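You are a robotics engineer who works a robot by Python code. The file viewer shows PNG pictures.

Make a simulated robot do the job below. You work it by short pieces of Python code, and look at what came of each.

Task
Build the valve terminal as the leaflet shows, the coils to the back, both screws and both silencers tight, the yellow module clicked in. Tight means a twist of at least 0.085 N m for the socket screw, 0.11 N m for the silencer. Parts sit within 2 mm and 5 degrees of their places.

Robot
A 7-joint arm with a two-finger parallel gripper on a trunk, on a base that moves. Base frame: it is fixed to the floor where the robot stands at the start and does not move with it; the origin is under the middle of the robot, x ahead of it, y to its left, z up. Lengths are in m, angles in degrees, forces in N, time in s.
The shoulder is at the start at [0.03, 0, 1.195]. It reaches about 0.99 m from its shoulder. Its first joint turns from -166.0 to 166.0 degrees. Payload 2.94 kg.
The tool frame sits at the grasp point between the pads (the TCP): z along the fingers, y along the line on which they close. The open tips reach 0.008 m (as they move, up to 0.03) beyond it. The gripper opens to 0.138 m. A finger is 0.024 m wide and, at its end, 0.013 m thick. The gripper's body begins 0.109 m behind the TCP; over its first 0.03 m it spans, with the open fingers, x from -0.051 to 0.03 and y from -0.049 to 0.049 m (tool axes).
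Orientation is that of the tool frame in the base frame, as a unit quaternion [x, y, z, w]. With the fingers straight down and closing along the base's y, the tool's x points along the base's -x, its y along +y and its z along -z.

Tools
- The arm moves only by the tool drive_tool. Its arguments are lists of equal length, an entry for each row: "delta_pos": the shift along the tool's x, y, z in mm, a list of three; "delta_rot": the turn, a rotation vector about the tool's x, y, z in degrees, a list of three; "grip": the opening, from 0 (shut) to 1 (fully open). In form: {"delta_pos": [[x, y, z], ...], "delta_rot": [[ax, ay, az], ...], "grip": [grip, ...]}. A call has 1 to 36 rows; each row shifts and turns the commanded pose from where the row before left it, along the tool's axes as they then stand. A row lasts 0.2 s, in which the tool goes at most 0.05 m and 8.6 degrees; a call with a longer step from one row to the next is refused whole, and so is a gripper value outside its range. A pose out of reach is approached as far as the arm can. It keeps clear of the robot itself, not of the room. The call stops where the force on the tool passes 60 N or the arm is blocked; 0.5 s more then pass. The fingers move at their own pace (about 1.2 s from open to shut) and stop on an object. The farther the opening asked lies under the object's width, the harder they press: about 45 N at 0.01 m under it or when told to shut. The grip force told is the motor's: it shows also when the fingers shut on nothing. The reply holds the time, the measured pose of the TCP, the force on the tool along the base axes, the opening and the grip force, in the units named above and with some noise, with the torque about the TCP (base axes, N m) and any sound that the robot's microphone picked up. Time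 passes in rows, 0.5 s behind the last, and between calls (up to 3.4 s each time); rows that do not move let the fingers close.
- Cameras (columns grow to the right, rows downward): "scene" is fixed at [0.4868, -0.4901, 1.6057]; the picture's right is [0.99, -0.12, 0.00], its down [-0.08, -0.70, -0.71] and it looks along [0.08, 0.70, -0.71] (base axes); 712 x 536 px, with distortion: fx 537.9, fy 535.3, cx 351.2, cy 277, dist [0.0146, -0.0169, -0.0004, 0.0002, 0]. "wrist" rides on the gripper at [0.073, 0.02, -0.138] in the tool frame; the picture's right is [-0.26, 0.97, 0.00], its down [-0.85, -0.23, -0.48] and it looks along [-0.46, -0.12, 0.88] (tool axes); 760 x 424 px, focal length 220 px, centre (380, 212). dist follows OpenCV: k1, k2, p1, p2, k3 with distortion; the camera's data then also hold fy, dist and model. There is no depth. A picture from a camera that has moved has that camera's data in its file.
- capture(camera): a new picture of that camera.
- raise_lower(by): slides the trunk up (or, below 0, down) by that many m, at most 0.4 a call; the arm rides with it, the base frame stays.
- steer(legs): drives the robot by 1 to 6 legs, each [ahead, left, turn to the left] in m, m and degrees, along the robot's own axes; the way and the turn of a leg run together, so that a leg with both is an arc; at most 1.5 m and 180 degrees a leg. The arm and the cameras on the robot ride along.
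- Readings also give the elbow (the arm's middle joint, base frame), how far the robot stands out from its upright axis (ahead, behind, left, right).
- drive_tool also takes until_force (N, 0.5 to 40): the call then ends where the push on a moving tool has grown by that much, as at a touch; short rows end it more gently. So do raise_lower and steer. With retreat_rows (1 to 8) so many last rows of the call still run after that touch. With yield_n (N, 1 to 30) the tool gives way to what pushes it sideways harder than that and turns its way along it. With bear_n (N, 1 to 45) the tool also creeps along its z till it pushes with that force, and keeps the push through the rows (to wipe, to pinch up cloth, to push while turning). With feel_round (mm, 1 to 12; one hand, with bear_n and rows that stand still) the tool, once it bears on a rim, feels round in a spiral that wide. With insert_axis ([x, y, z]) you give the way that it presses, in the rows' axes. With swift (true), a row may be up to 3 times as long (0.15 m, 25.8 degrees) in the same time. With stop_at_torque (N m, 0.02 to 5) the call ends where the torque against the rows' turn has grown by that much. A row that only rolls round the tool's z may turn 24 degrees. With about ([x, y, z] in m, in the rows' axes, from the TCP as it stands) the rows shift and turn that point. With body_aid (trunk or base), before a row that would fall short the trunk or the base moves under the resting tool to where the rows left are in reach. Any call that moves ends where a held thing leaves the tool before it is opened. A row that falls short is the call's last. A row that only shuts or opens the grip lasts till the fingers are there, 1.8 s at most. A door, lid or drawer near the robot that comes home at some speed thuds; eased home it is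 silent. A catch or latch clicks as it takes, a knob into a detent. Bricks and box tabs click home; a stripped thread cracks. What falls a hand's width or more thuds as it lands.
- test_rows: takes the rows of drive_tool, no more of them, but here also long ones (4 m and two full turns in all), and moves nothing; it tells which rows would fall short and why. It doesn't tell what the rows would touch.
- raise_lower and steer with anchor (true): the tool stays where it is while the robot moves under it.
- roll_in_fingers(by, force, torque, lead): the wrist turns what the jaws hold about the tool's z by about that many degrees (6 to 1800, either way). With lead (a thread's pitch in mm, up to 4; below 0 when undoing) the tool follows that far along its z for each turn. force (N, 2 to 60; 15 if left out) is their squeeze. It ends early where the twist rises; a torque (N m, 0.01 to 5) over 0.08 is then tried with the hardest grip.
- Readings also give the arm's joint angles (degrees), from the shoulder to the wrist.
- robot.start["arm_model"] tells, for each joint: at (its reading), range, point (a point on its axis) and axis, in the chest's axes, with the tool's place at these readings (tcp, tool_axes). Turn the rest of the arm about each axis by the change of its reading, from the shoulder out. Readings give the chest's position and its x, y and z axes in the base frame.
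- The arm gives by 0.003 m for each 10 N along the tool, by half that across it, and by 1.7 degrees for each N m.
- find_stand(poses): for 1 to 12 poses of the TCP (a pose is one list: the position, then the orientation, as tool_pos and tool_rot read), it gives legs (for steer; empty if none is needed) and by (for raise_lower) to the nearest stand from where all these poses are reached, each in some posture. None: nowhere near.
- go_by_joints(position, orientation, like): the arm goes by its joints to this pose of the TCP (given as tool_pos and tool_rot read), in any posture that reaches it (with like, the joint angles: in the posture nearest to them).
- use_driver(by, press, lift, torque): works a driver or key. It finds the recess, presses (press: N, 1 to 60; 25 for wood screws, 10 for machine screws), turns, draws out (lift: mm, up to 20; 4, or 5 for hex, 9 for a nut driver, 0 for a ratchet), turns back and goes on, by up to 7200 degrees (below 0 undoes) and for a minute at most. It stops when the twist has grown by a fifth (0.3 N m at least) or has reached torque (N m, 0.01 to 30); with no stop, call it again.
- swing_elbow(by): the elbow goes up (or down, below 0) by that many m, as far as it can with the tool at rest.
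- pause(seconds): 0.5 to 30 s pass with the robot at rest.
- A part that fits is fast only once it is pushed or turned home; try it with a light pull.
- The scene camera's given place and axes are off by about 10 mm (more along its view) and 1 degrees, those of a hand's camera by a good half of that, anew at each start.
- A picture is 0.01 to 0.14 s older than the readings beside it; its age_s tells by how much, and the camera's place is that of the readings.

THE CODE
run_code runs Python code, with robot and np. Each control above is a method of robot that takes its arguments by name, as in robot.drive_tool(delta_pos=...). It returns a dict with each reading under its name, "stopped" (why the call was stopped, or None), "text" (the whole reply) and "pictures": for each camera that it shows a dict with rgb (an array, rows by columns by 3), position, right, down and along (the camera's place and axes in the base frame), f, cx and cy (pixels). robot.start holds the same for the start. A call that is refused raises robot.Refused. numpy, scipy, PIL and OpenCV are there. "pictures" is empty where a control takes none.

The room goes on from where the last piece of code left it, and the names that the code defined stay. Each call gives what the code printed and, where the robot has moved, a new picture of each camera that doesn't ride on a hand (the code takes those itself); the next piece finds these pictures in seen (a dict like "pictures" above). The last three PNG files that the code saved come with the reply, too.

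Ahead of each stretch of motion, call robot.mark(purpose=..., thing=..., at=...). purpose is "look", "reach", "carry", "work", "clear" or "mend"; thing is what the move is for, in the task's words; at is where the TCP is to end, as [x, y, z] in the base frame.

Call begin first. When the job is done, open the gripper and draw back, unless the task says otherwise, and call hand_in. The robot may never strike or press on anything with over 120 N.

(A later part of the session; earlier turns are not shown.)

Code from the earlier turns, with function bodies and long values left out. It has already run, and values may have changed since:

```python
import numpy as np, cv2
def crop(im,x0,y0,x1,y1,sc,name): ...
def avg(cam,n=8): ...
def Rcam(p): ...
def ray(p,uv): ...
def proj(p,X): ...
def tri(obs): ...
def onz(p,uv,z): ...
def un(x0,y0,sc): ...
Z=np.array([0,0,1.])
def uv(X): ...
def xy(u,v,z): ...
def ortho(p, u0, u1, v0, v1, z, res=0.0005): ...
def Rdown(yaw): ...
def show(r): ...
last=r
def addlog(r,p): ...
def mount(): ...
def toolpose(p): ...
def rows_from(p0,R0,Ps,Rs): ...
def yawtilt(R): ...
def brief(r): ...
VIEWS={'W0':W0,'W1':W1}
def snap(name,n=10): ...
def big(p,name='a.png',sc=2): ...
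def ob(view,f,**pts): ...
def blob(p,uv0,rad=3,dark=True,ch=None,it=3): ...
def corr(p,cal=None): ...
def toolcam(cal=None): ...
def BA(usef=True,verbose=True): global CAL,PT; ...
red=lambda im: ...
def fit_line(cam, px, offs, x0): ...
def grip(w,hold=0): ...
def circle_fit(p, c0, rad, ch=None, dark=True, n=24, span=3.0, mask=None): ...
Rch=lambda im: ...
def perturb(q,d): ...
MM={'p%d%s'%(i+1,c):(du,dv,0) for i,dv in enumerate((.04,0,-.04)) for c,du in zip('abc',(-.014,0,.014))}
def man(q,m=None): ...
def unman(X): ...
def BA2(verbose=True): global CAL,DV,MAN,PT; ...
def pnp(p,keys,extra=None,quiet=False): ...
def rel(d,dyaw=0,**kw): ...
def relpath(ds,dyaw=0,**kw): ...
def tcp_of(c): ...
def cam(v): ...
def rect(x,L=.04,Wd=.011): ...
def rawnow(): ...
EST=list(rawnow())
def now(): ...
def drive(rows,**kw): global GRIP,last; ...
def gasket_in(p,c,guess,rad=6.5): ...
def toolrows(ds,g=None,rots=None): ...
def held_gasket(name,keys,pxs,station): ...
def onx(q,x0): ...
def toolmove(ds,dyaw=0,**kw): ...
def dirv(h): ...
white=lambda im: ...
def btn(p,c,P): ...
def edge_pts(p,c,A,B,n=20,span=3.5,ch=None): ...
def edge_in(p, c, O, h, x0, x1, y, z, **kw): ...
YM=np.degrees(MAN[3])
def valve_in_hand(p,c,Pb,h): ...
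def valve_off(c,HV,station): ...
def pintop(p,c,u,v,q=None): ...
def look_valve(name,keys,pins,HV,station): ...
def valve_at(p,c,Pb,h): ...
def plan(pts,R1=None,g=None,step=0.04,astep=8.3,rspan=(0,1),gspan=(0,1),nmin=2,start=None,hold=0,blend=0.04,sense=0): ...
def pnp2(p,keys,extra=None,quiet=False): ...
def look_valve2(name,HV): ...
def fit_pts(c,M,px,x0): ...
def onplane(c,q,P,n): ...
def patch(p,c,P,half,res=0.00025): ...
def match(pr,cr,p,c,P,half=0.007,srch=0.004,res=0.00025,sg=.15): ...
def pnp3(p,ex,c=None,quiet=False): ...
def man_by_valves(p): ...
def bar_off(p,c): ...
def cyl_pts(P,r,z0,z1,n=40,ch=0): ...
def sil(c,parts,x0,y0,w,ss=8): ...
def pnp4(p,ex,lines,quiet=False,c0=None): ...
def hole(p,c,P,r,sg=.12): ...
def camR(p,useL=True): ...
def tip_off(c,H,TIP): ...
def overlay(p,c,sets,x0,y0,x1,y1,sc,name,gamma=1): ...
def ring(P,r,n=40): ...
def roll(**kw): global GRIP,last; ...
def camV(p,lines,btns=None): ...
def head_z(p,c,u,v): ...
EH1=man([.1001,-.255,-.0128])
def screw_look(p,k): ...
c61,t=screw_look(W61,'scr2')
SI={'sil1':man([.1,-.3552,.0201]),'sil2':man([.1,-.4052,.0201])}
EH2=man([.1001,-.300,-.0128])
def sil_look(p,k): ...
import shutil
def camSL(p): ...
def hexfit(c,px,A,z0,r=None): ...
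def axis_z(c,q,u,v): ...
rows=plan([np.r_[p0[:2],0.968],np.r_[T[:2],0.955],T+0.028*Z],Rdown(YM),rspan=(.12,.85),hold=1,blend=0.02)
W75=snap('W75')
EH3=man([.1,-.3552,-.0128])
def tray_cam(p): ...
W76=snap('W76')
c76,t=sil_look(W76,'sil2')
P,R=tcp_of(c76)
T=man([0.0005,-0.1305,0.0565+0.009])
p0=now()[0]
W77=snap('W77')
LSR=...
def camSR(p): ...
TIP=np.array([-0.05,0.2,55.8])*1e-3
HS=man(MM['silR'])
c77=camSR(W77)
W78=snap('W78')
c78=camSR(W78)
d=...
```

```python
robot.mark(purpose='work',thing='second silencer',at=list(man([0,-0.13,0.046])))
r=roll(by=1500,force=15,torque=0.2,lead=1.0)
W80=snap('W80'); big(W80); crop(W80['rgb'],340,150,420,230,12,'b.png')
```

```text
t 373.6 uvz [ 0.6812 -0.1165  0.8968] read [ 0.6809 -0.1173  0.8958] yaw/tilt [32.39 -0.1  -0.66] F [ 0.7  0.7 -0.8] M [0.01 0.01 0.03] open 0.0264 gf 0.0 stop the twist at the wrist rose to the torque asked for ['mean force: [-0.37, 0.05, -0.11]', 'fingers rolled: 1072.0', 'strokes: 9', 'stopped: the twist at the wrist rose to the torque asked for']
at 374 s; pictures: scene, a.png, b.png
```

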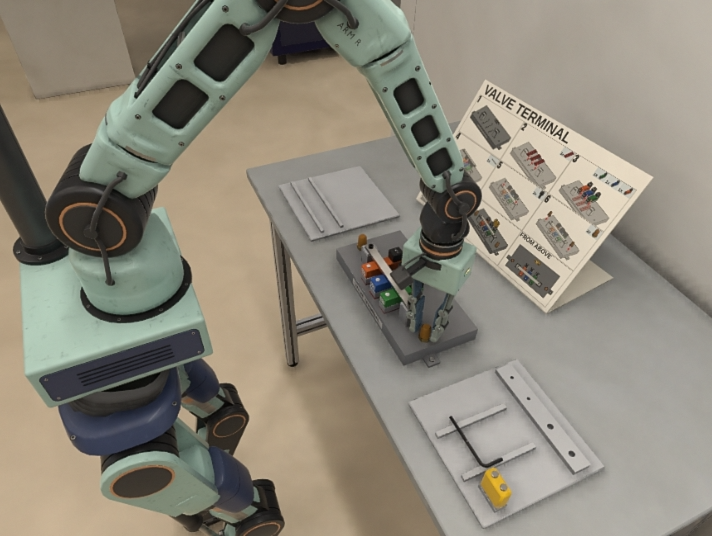

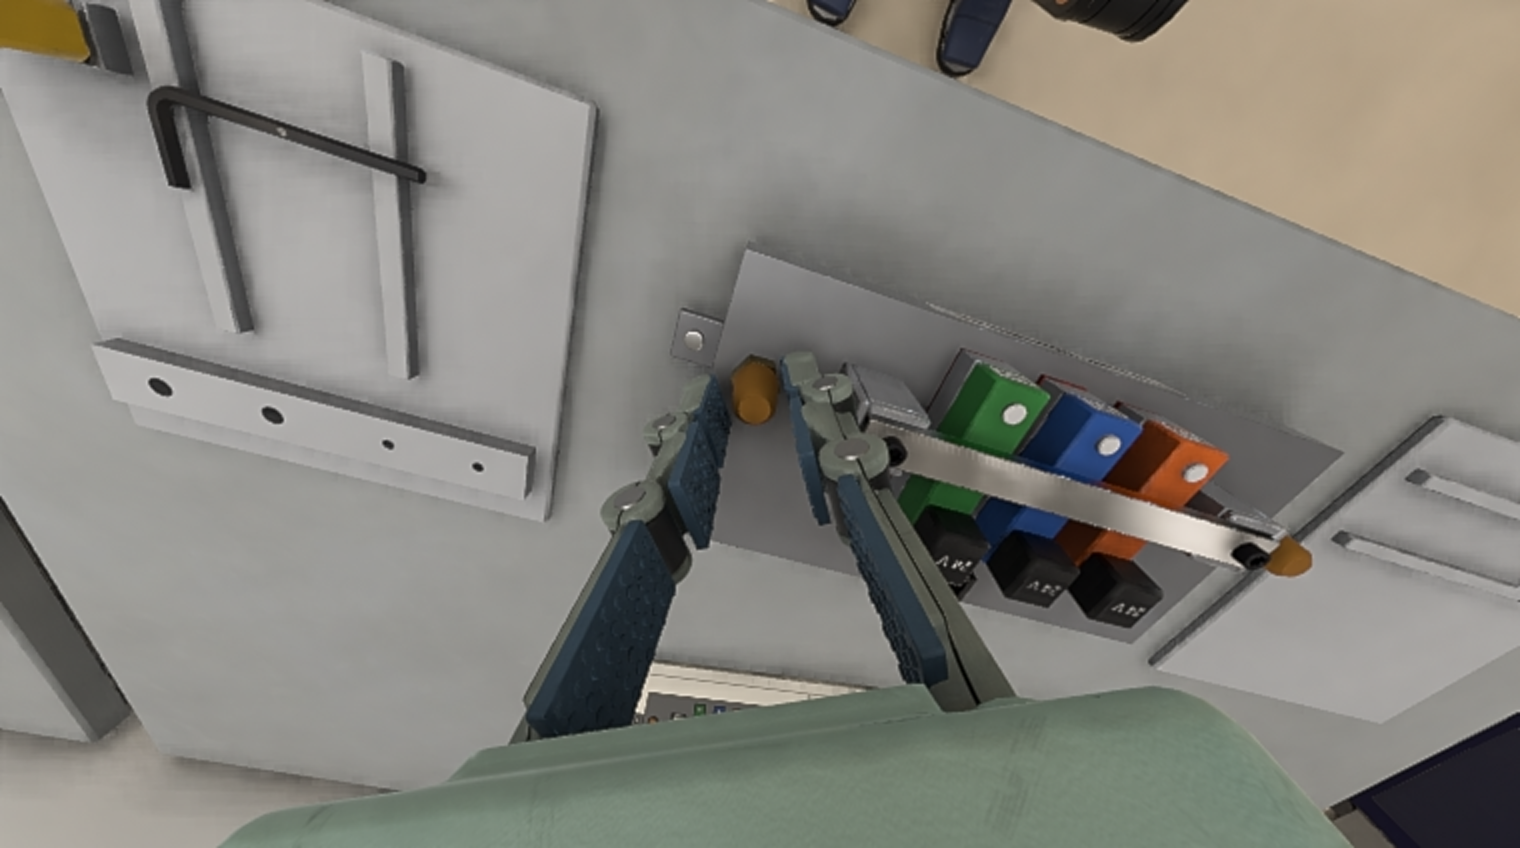

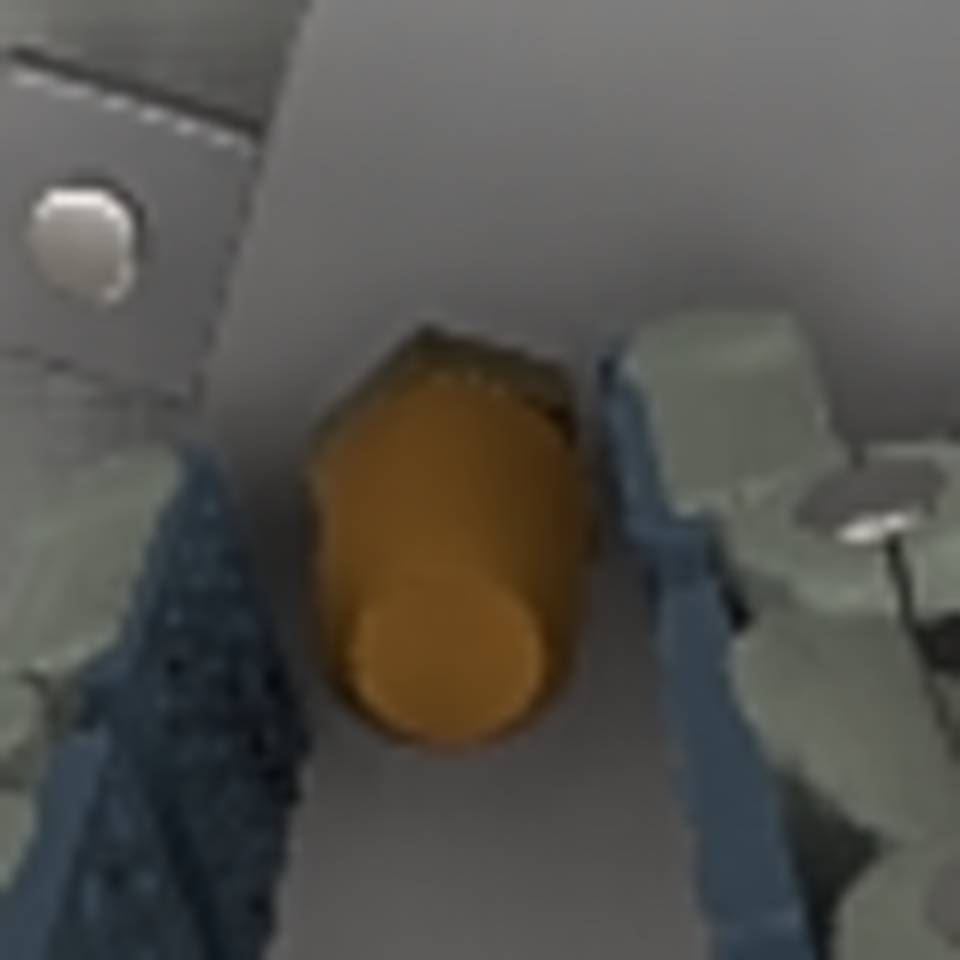

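```python
import inspect
print(list(VIEWS.keys()))
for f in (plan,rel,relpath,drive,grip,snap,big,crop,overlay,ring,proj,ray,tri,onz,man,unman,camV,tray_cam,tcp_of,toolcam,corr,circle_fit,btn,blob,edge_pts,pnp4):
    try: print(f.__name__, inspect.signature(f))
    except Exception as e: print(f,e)
print(type(c61), c61.keys() if hasattr(c61,'keys') else None)
for n in ['c23','c61','c68','c74','c75','c28','c32','c47','c50','c58','c59','c64','c71']:
    c=globals()[n]
    print(n, np.round(unman(np.array(c['position']))*1000,1))
```

```text
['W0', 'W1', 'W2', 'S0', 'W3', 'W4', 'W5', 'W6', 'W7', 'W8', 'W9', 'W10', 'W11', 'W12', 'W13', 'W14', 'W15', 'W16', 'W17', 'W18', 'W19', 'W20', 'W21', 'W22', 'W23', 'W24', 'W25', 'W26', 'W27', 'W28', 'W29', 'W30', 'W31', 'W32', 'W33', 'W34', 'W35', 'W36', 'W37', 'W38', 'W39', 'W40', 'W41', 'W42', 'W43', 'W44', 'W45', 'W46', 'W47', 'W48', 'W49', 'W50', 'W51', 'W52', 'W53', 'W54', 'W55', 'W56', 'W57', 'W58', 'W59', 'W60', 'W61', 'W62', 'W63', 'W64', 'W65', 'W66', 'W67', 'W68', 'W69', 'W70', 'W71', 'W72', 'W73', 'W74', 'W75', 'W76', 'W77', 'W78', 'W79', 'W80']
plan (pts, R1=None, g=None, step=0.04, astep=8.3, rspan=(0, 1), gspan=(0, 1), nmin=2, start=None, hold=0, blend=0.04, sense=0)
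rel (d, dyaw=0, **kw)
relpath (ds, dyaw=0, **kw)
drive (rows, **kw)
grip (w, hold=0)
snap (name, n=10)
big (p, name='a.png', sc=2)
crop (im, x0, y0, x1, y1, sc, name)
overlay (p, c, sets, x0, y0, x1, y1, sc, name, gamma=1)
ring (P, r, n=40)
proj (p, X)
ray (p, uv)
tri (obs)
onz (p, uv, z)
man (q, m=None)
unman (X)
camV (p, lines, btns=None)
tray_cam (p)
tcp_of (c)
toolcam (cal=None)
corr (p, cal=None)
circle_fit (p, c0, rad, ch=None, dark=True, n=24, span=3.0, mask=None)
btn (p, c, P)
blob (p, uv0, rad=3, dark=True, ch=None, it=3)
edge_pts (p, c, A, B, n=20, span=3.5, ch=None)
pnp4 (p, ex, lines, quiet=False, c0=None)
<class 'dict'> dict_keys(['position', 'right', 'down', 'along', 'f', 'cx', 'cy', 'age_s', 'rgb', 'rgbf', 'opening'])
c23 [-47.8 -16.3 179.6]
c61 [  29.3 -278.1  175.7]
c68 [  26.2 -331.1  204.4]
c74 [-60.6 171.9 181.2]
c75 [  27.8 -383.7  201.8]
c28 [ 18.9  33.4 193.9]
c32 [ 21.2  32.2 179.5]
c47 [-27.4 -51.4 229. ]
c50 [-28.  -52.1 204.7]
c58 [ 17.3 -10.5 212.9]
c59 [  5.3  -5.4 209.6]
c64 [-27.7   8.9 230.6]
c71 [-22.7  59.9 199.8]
at 374 s; pictures: none, as the robot has not moved
```

```python
big(VIEWS['W75'],'a.png'); big(VIEWS['W68'],'b.png'); big(VIEWS['W58'],'c.png')
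```

```text
at 374 s; pictures: a.png, b.png, c.png
```

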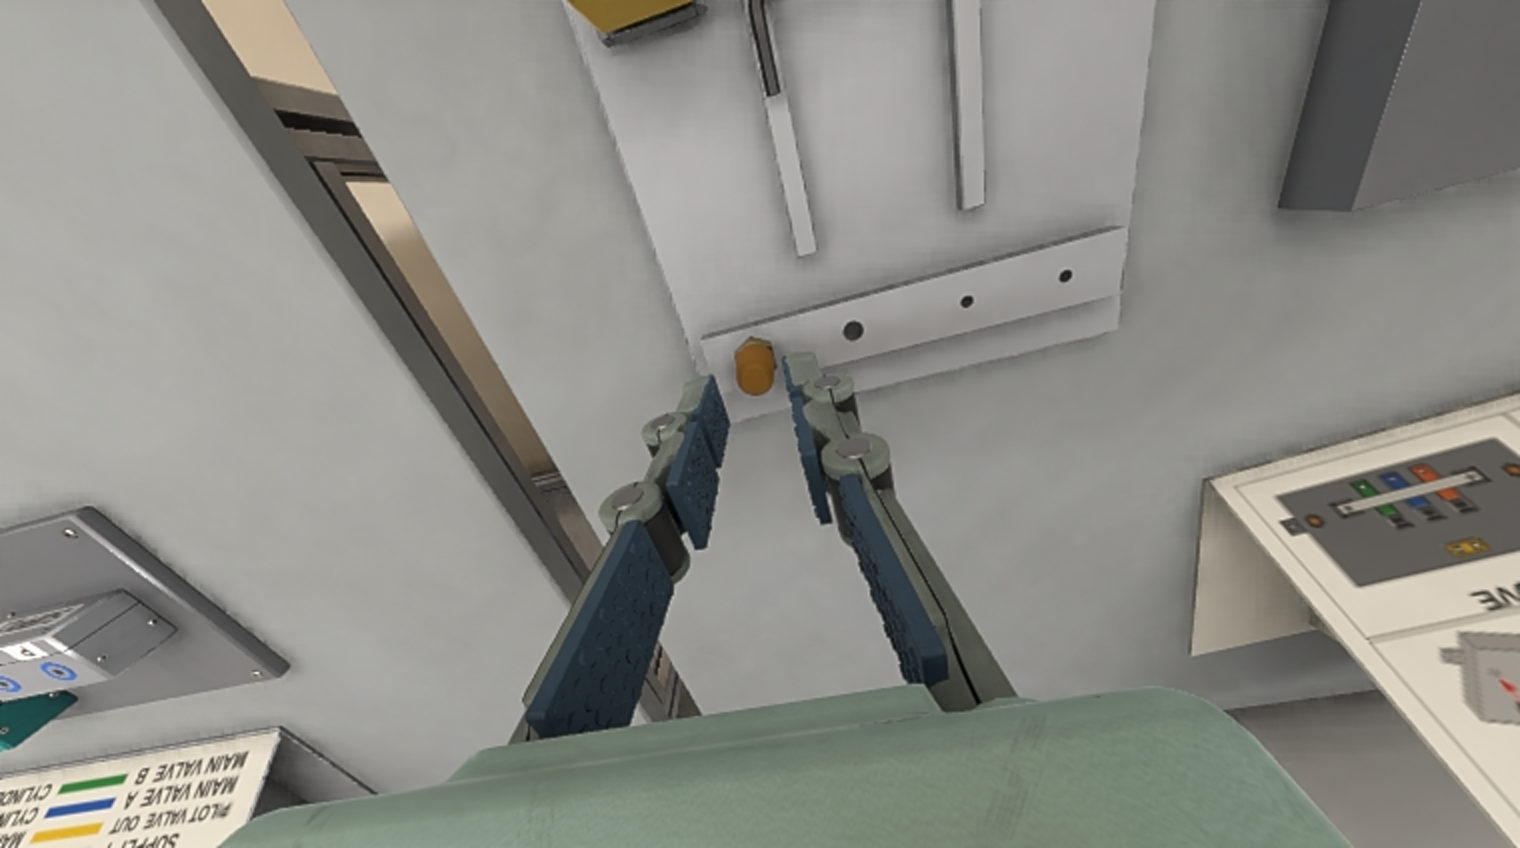

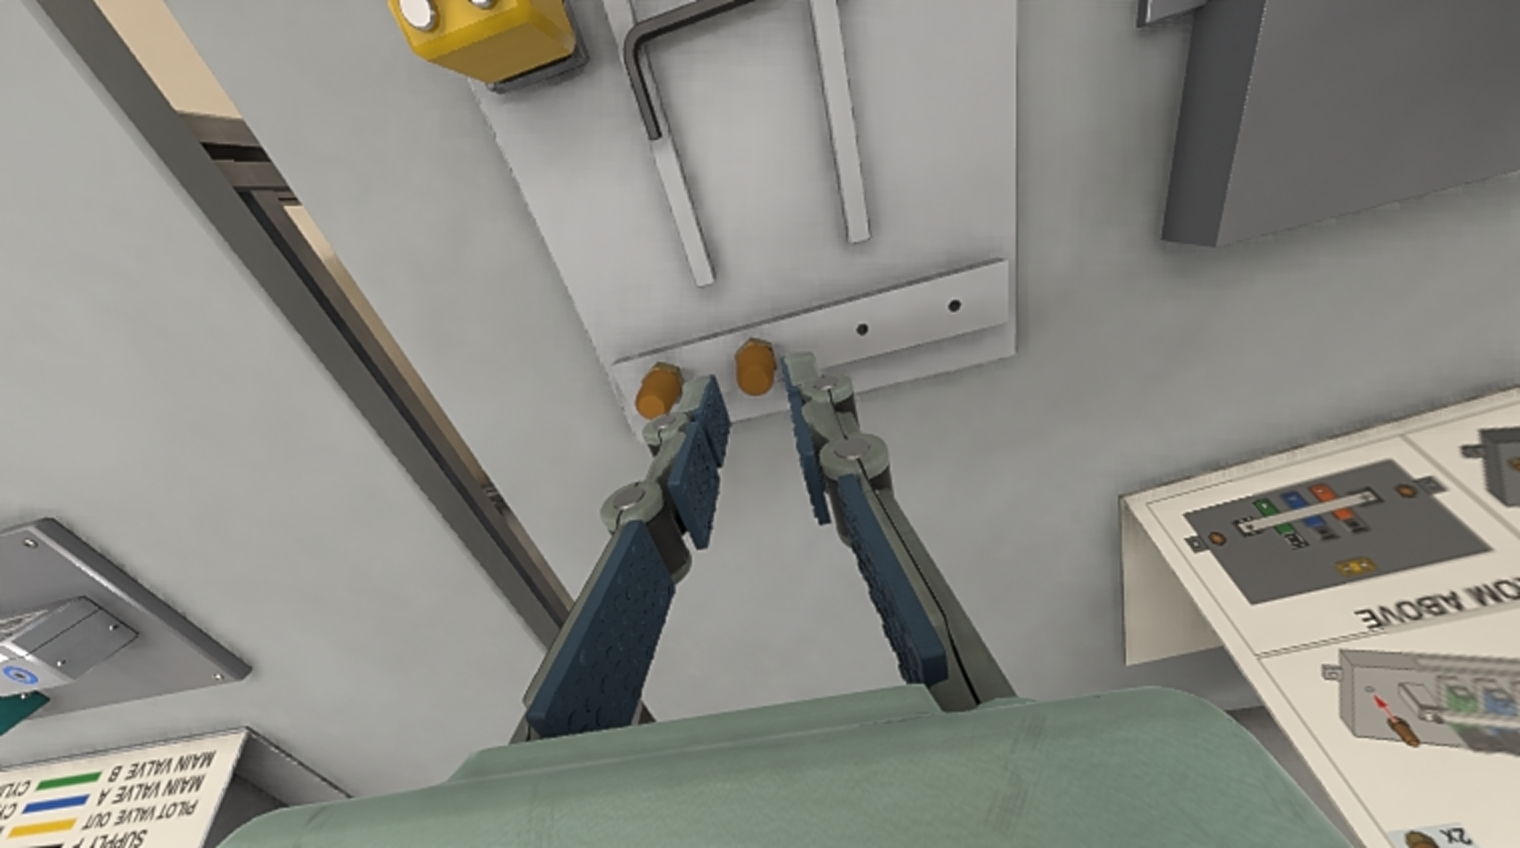

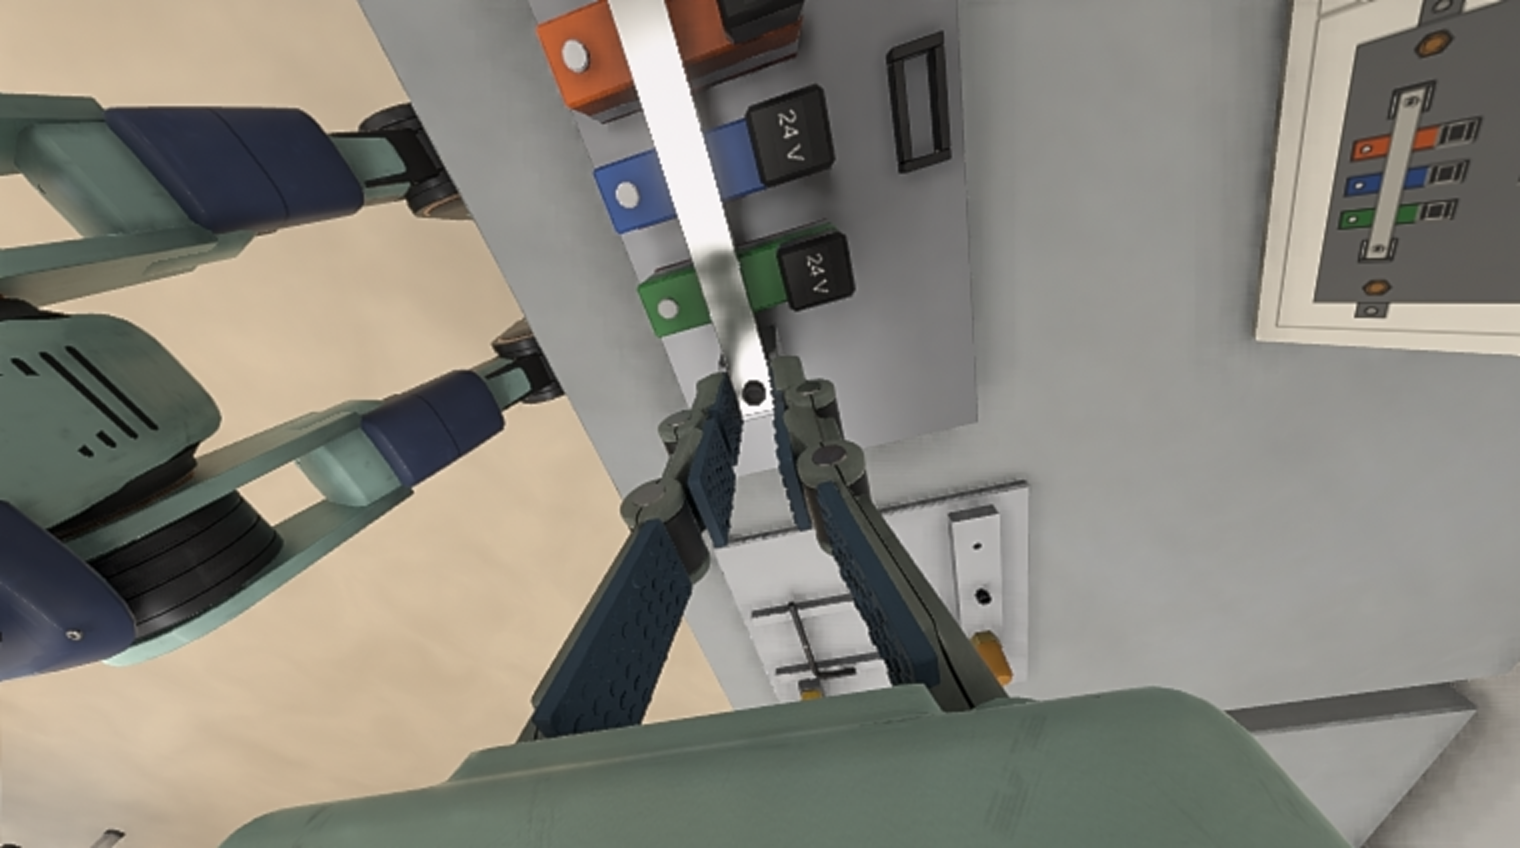

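```python
big(VIEWS['W45'],'a.png'); big(VIEWS['W80'],'b.png'); big(VIEWS['W61'],'c.png')
```

```text
at 374 s; pictures: a.png, b.png, c.png
```

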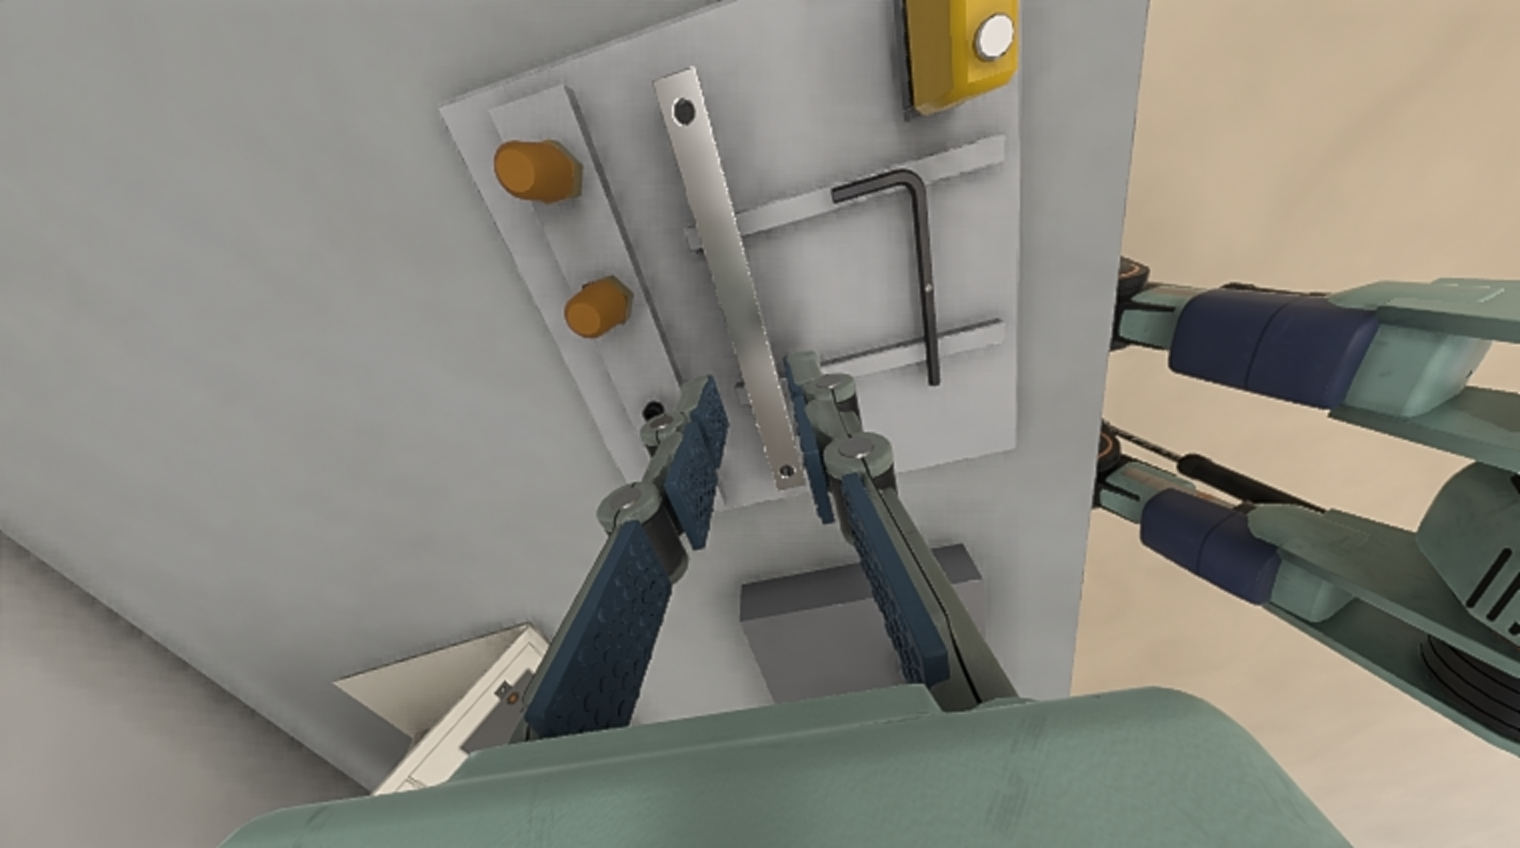

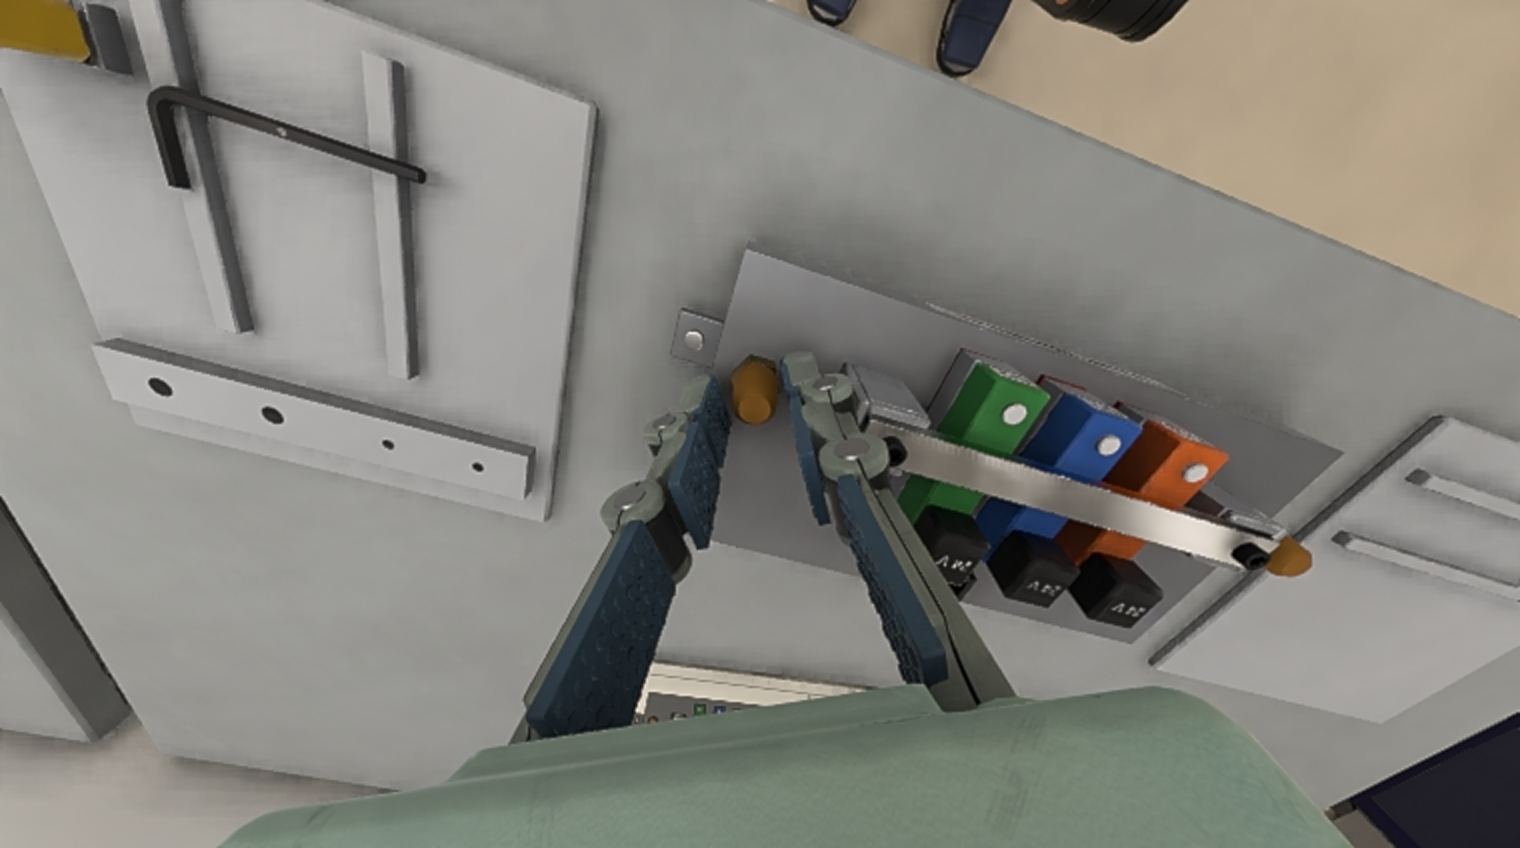

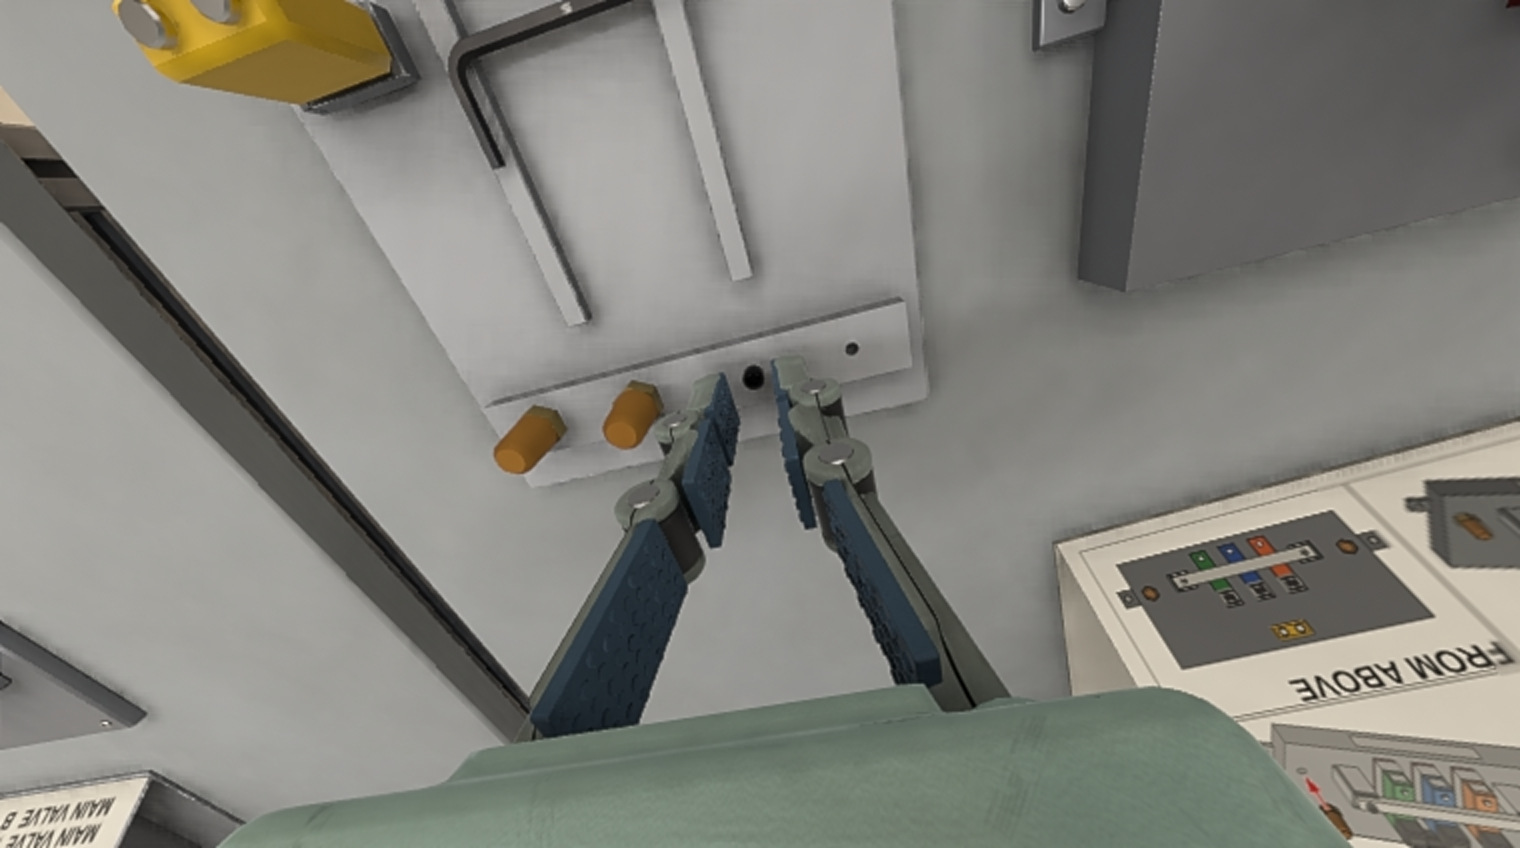

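```python
S9=avg('scene',12)
big(S9,'a.png')
print(S9.keys())
crop(S9['rgb'],210,290,300,380,10,'b.png')
big(VIEWS['W2'],'c.png')
```

```text
dict_keys(['position', 'right', 'down', 'along', 'f', 'cx', 'cy', 'fy', 'dist', 'model', 'age_s', 'rgb', 'rgbf'])
at 374 s; pictures: a.png, b.png, c.png
```

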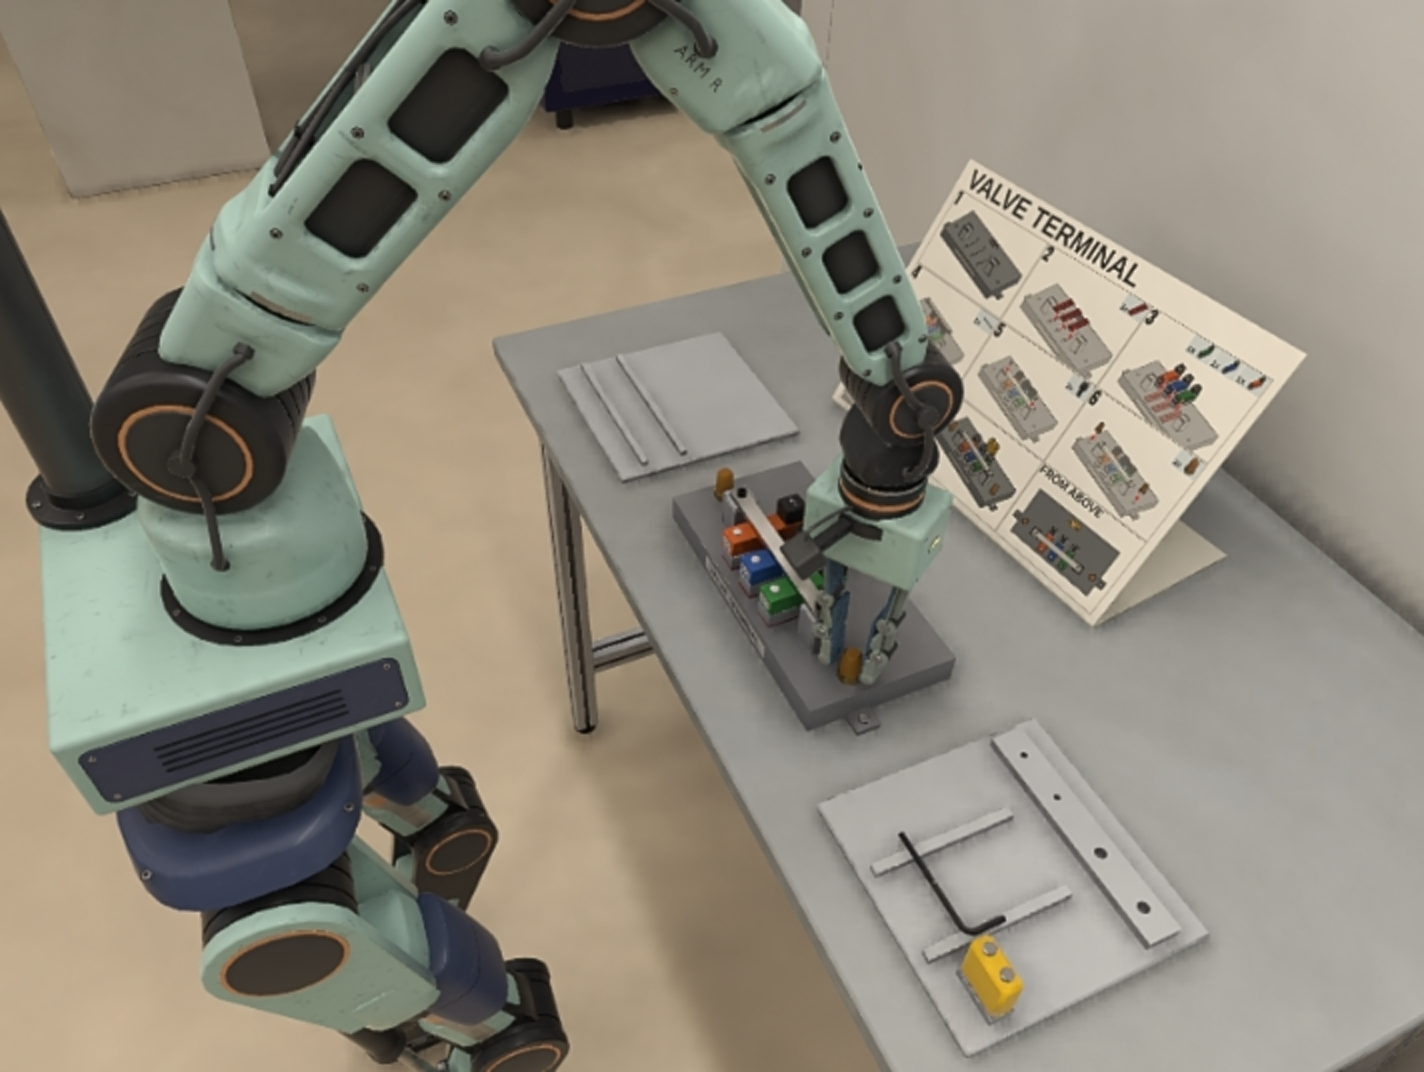

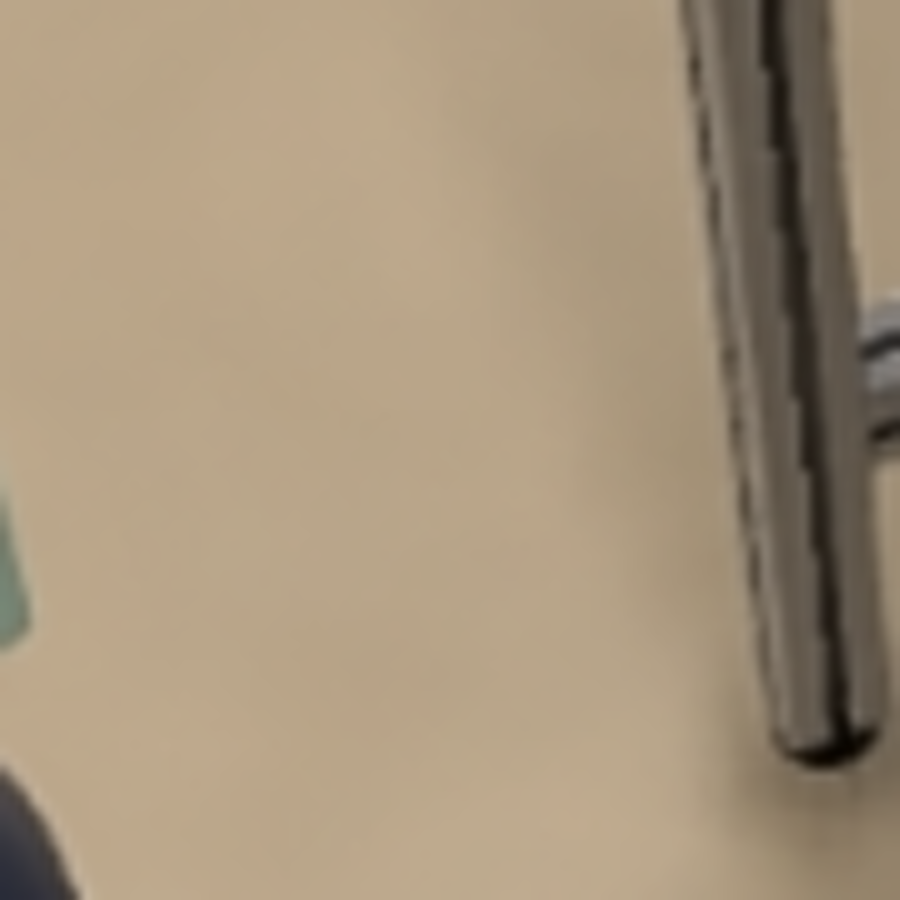

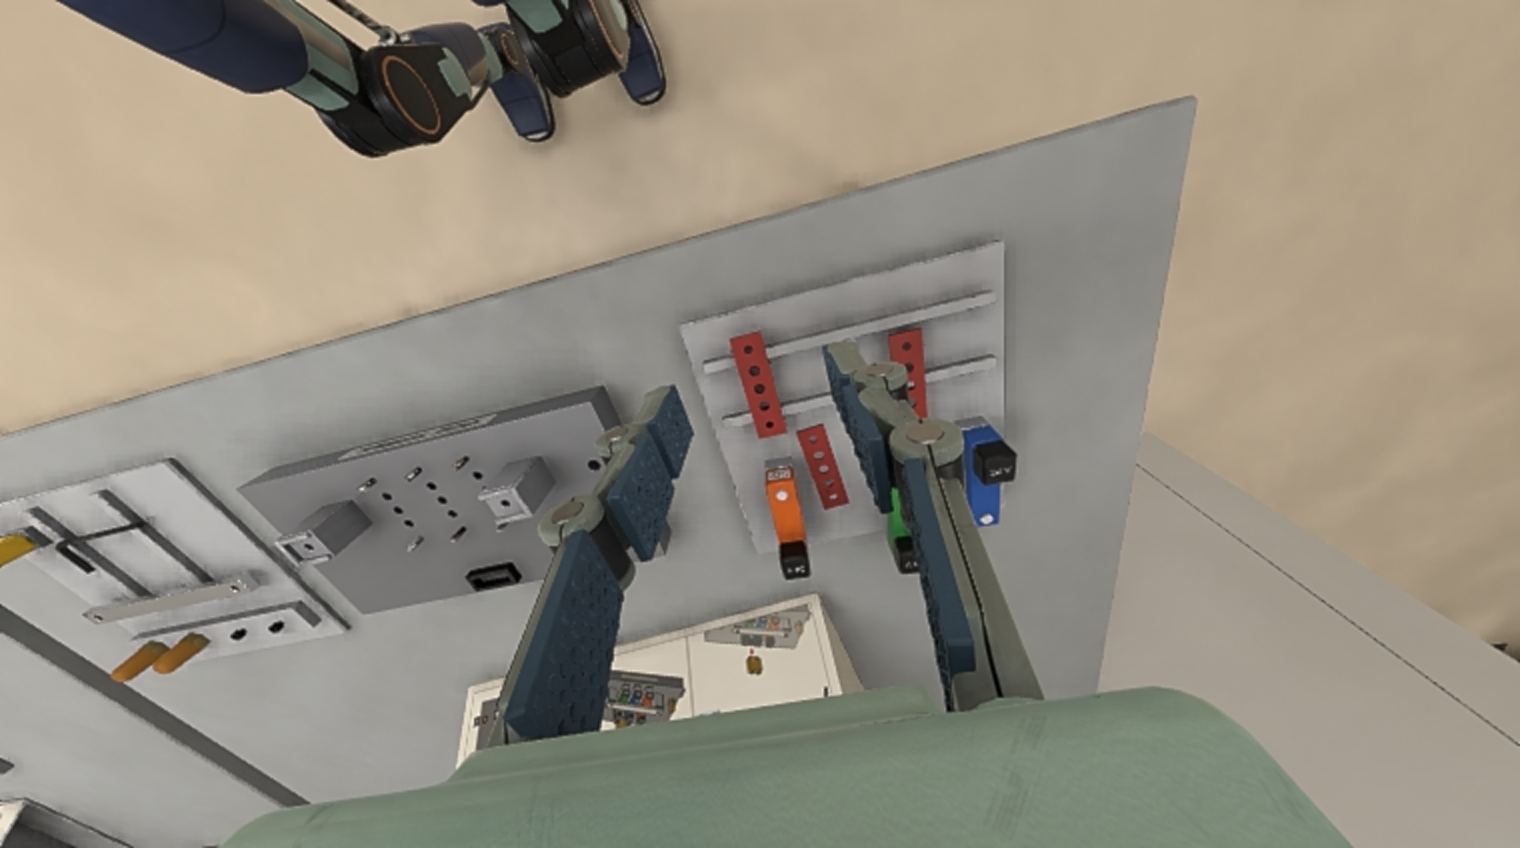

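```python
crop(S9['rgb'],465,455,525,520,14,'a.png')
crop(VIEWS['W61']['rgb'],45,0,225,70,8,'b.png')
crop(VIEWS['W68']['rgb'],185,0,305,60,12,'c.png')
```

```text
at 374 s; pictures: a.png, b.png, c.png
```

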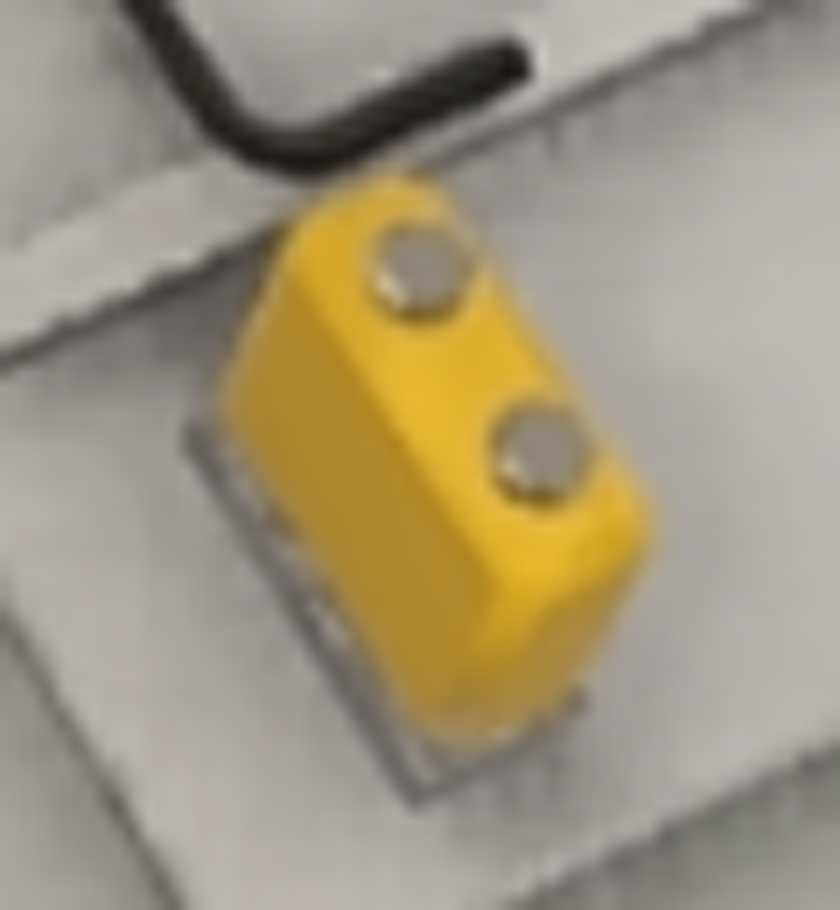

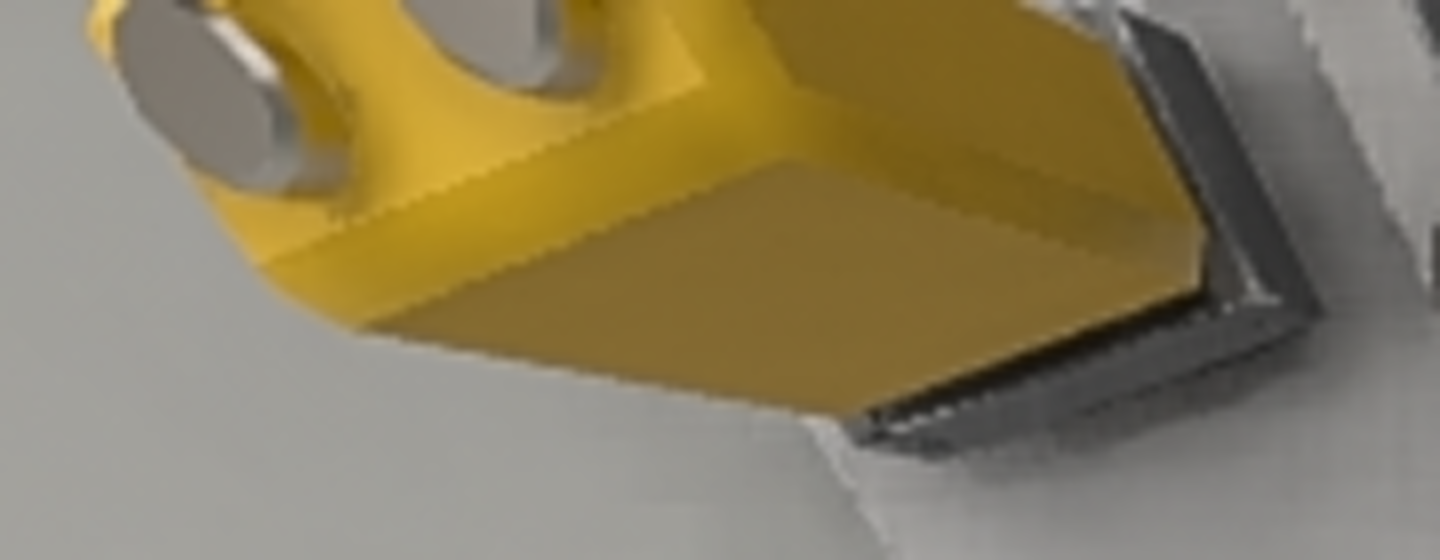

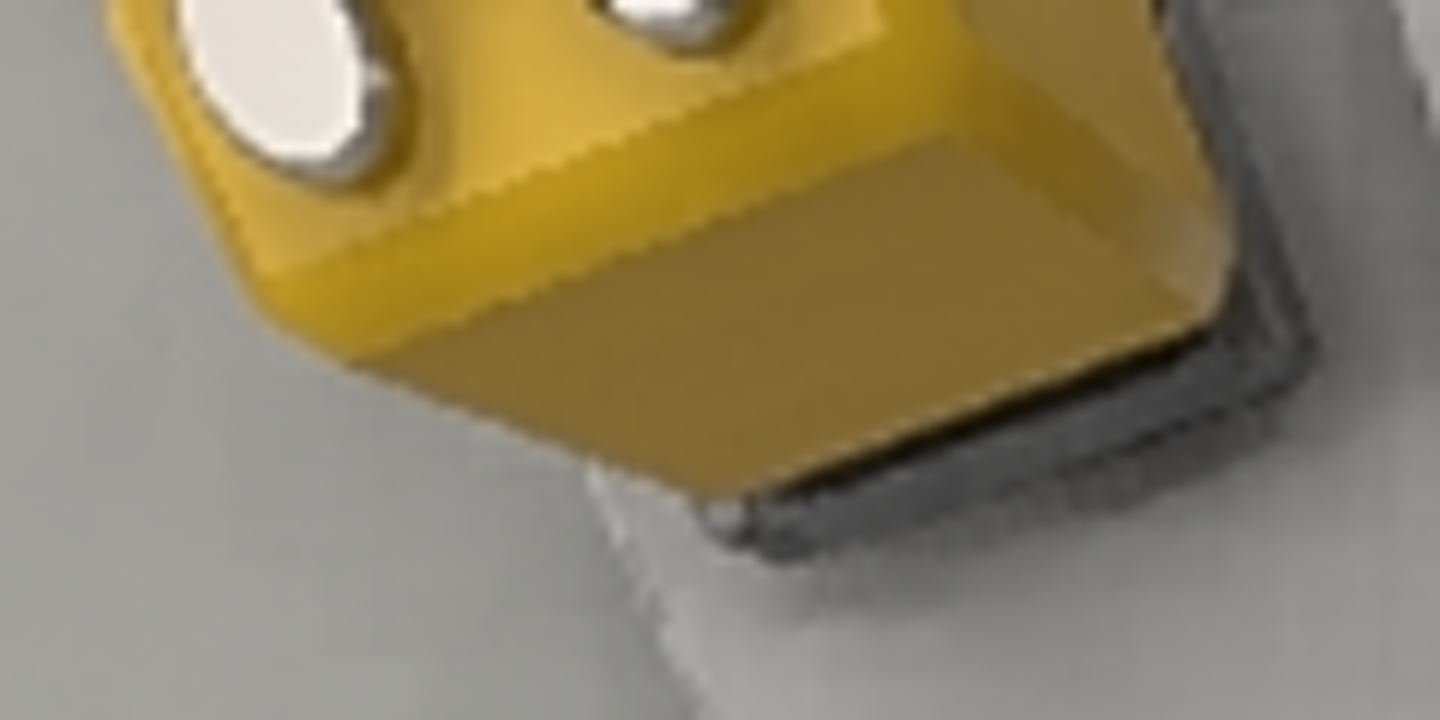

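```python
from PIL import Image
def zoomat(n,c,P,hw,hh,sc,gamma=0.55):
    p=VIEWS[n]; x,y=proj(c,man(P)); x0=int(x-hw);y0=int(y-hh)
    im=np.clip(255*(np.asarray(p['rgbf'],float)/255)**gamma,0,255).astype(np.uint8)
    I=Image.fromarray(im).crop((x0,y0,x0+2*hw,y0+2*hh)).resize((2*hw*sc,2*hh*sc),Image.BICUBIC)
    print(n,x0,y0,sc)
    return I
ims=[zoomat('W'+n,globals()['c'+n],[.085,0,.004],45,45,5) for n in ['28','32','47','50','58','59','64','71']]
Wd=Image.new('RGB',(4*450,900))
for i,I in enumerate(ims): Wd.paste(I,((i%4)*450,(i//4)*450))
Wd.save('a.png')
```

```text
Traceback (most recent call last):
  File "code97", line 8, in <module>
    ims=[zoomat('W'+n,globals()['c'+n],[.085,0,.004],45,45,5) for n in ['28','32','47','50','58','59','64','71']]
         ~~~~~~^^^^^^^^^^^^^^^^^^^^^^^^^^^^^^^^^^^^^^^^^^^^^^
  File "code97", line 3, in zoomat
    p=VIEWS[n]; x,y=proj(c,man(P)); x0=int(x-hw);y0=int(y-hh)
                ^^^
ValueError: not enough values to unpack (expected 2, got 1)
at 374 s; pictures: none, as the robot has not moved
```

```python
def zoomat(n,c,P,hw,hh,sc,gamma=0.55):
    p=VIEWS[n]; x,y=np.ravel(proj(c,man(P))); x0=int(x-hw);y0=int(y-hh)
    im=np.clip(255*(np.asarray(p['rgbf'],float)/255)**gamma,0,255).astype(np.uint8)
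    I=Image.fromarray(im).crop((x0,y0,x0+2*hw,y0+2*hh)).resize((2*hw*sc,2*hh*sc),Image.BICUBIC)
    print(n,x0,y0,sc)
    return I
ims=[zoomat('W'+n,globals()['c'+n],[.085,0,.004],45,45,5) for n in ['28','32','47','50','58','59','64','71']]
Wd=Image.new('RGB',(4*450,900))
for i,I in enumerate(ims): Wd.paste(I,((i%4)*450,(i//4)*450))
Wd.save('a.png')
```

```text
W28 426 70 5
W32 430 72 5
W47 246 131 5
W50 237 140 5
W58 417 7 5
W59 437 26 5
W64 217 72 5
W71 169 2 5
at 374 s; pictures: a.png
```

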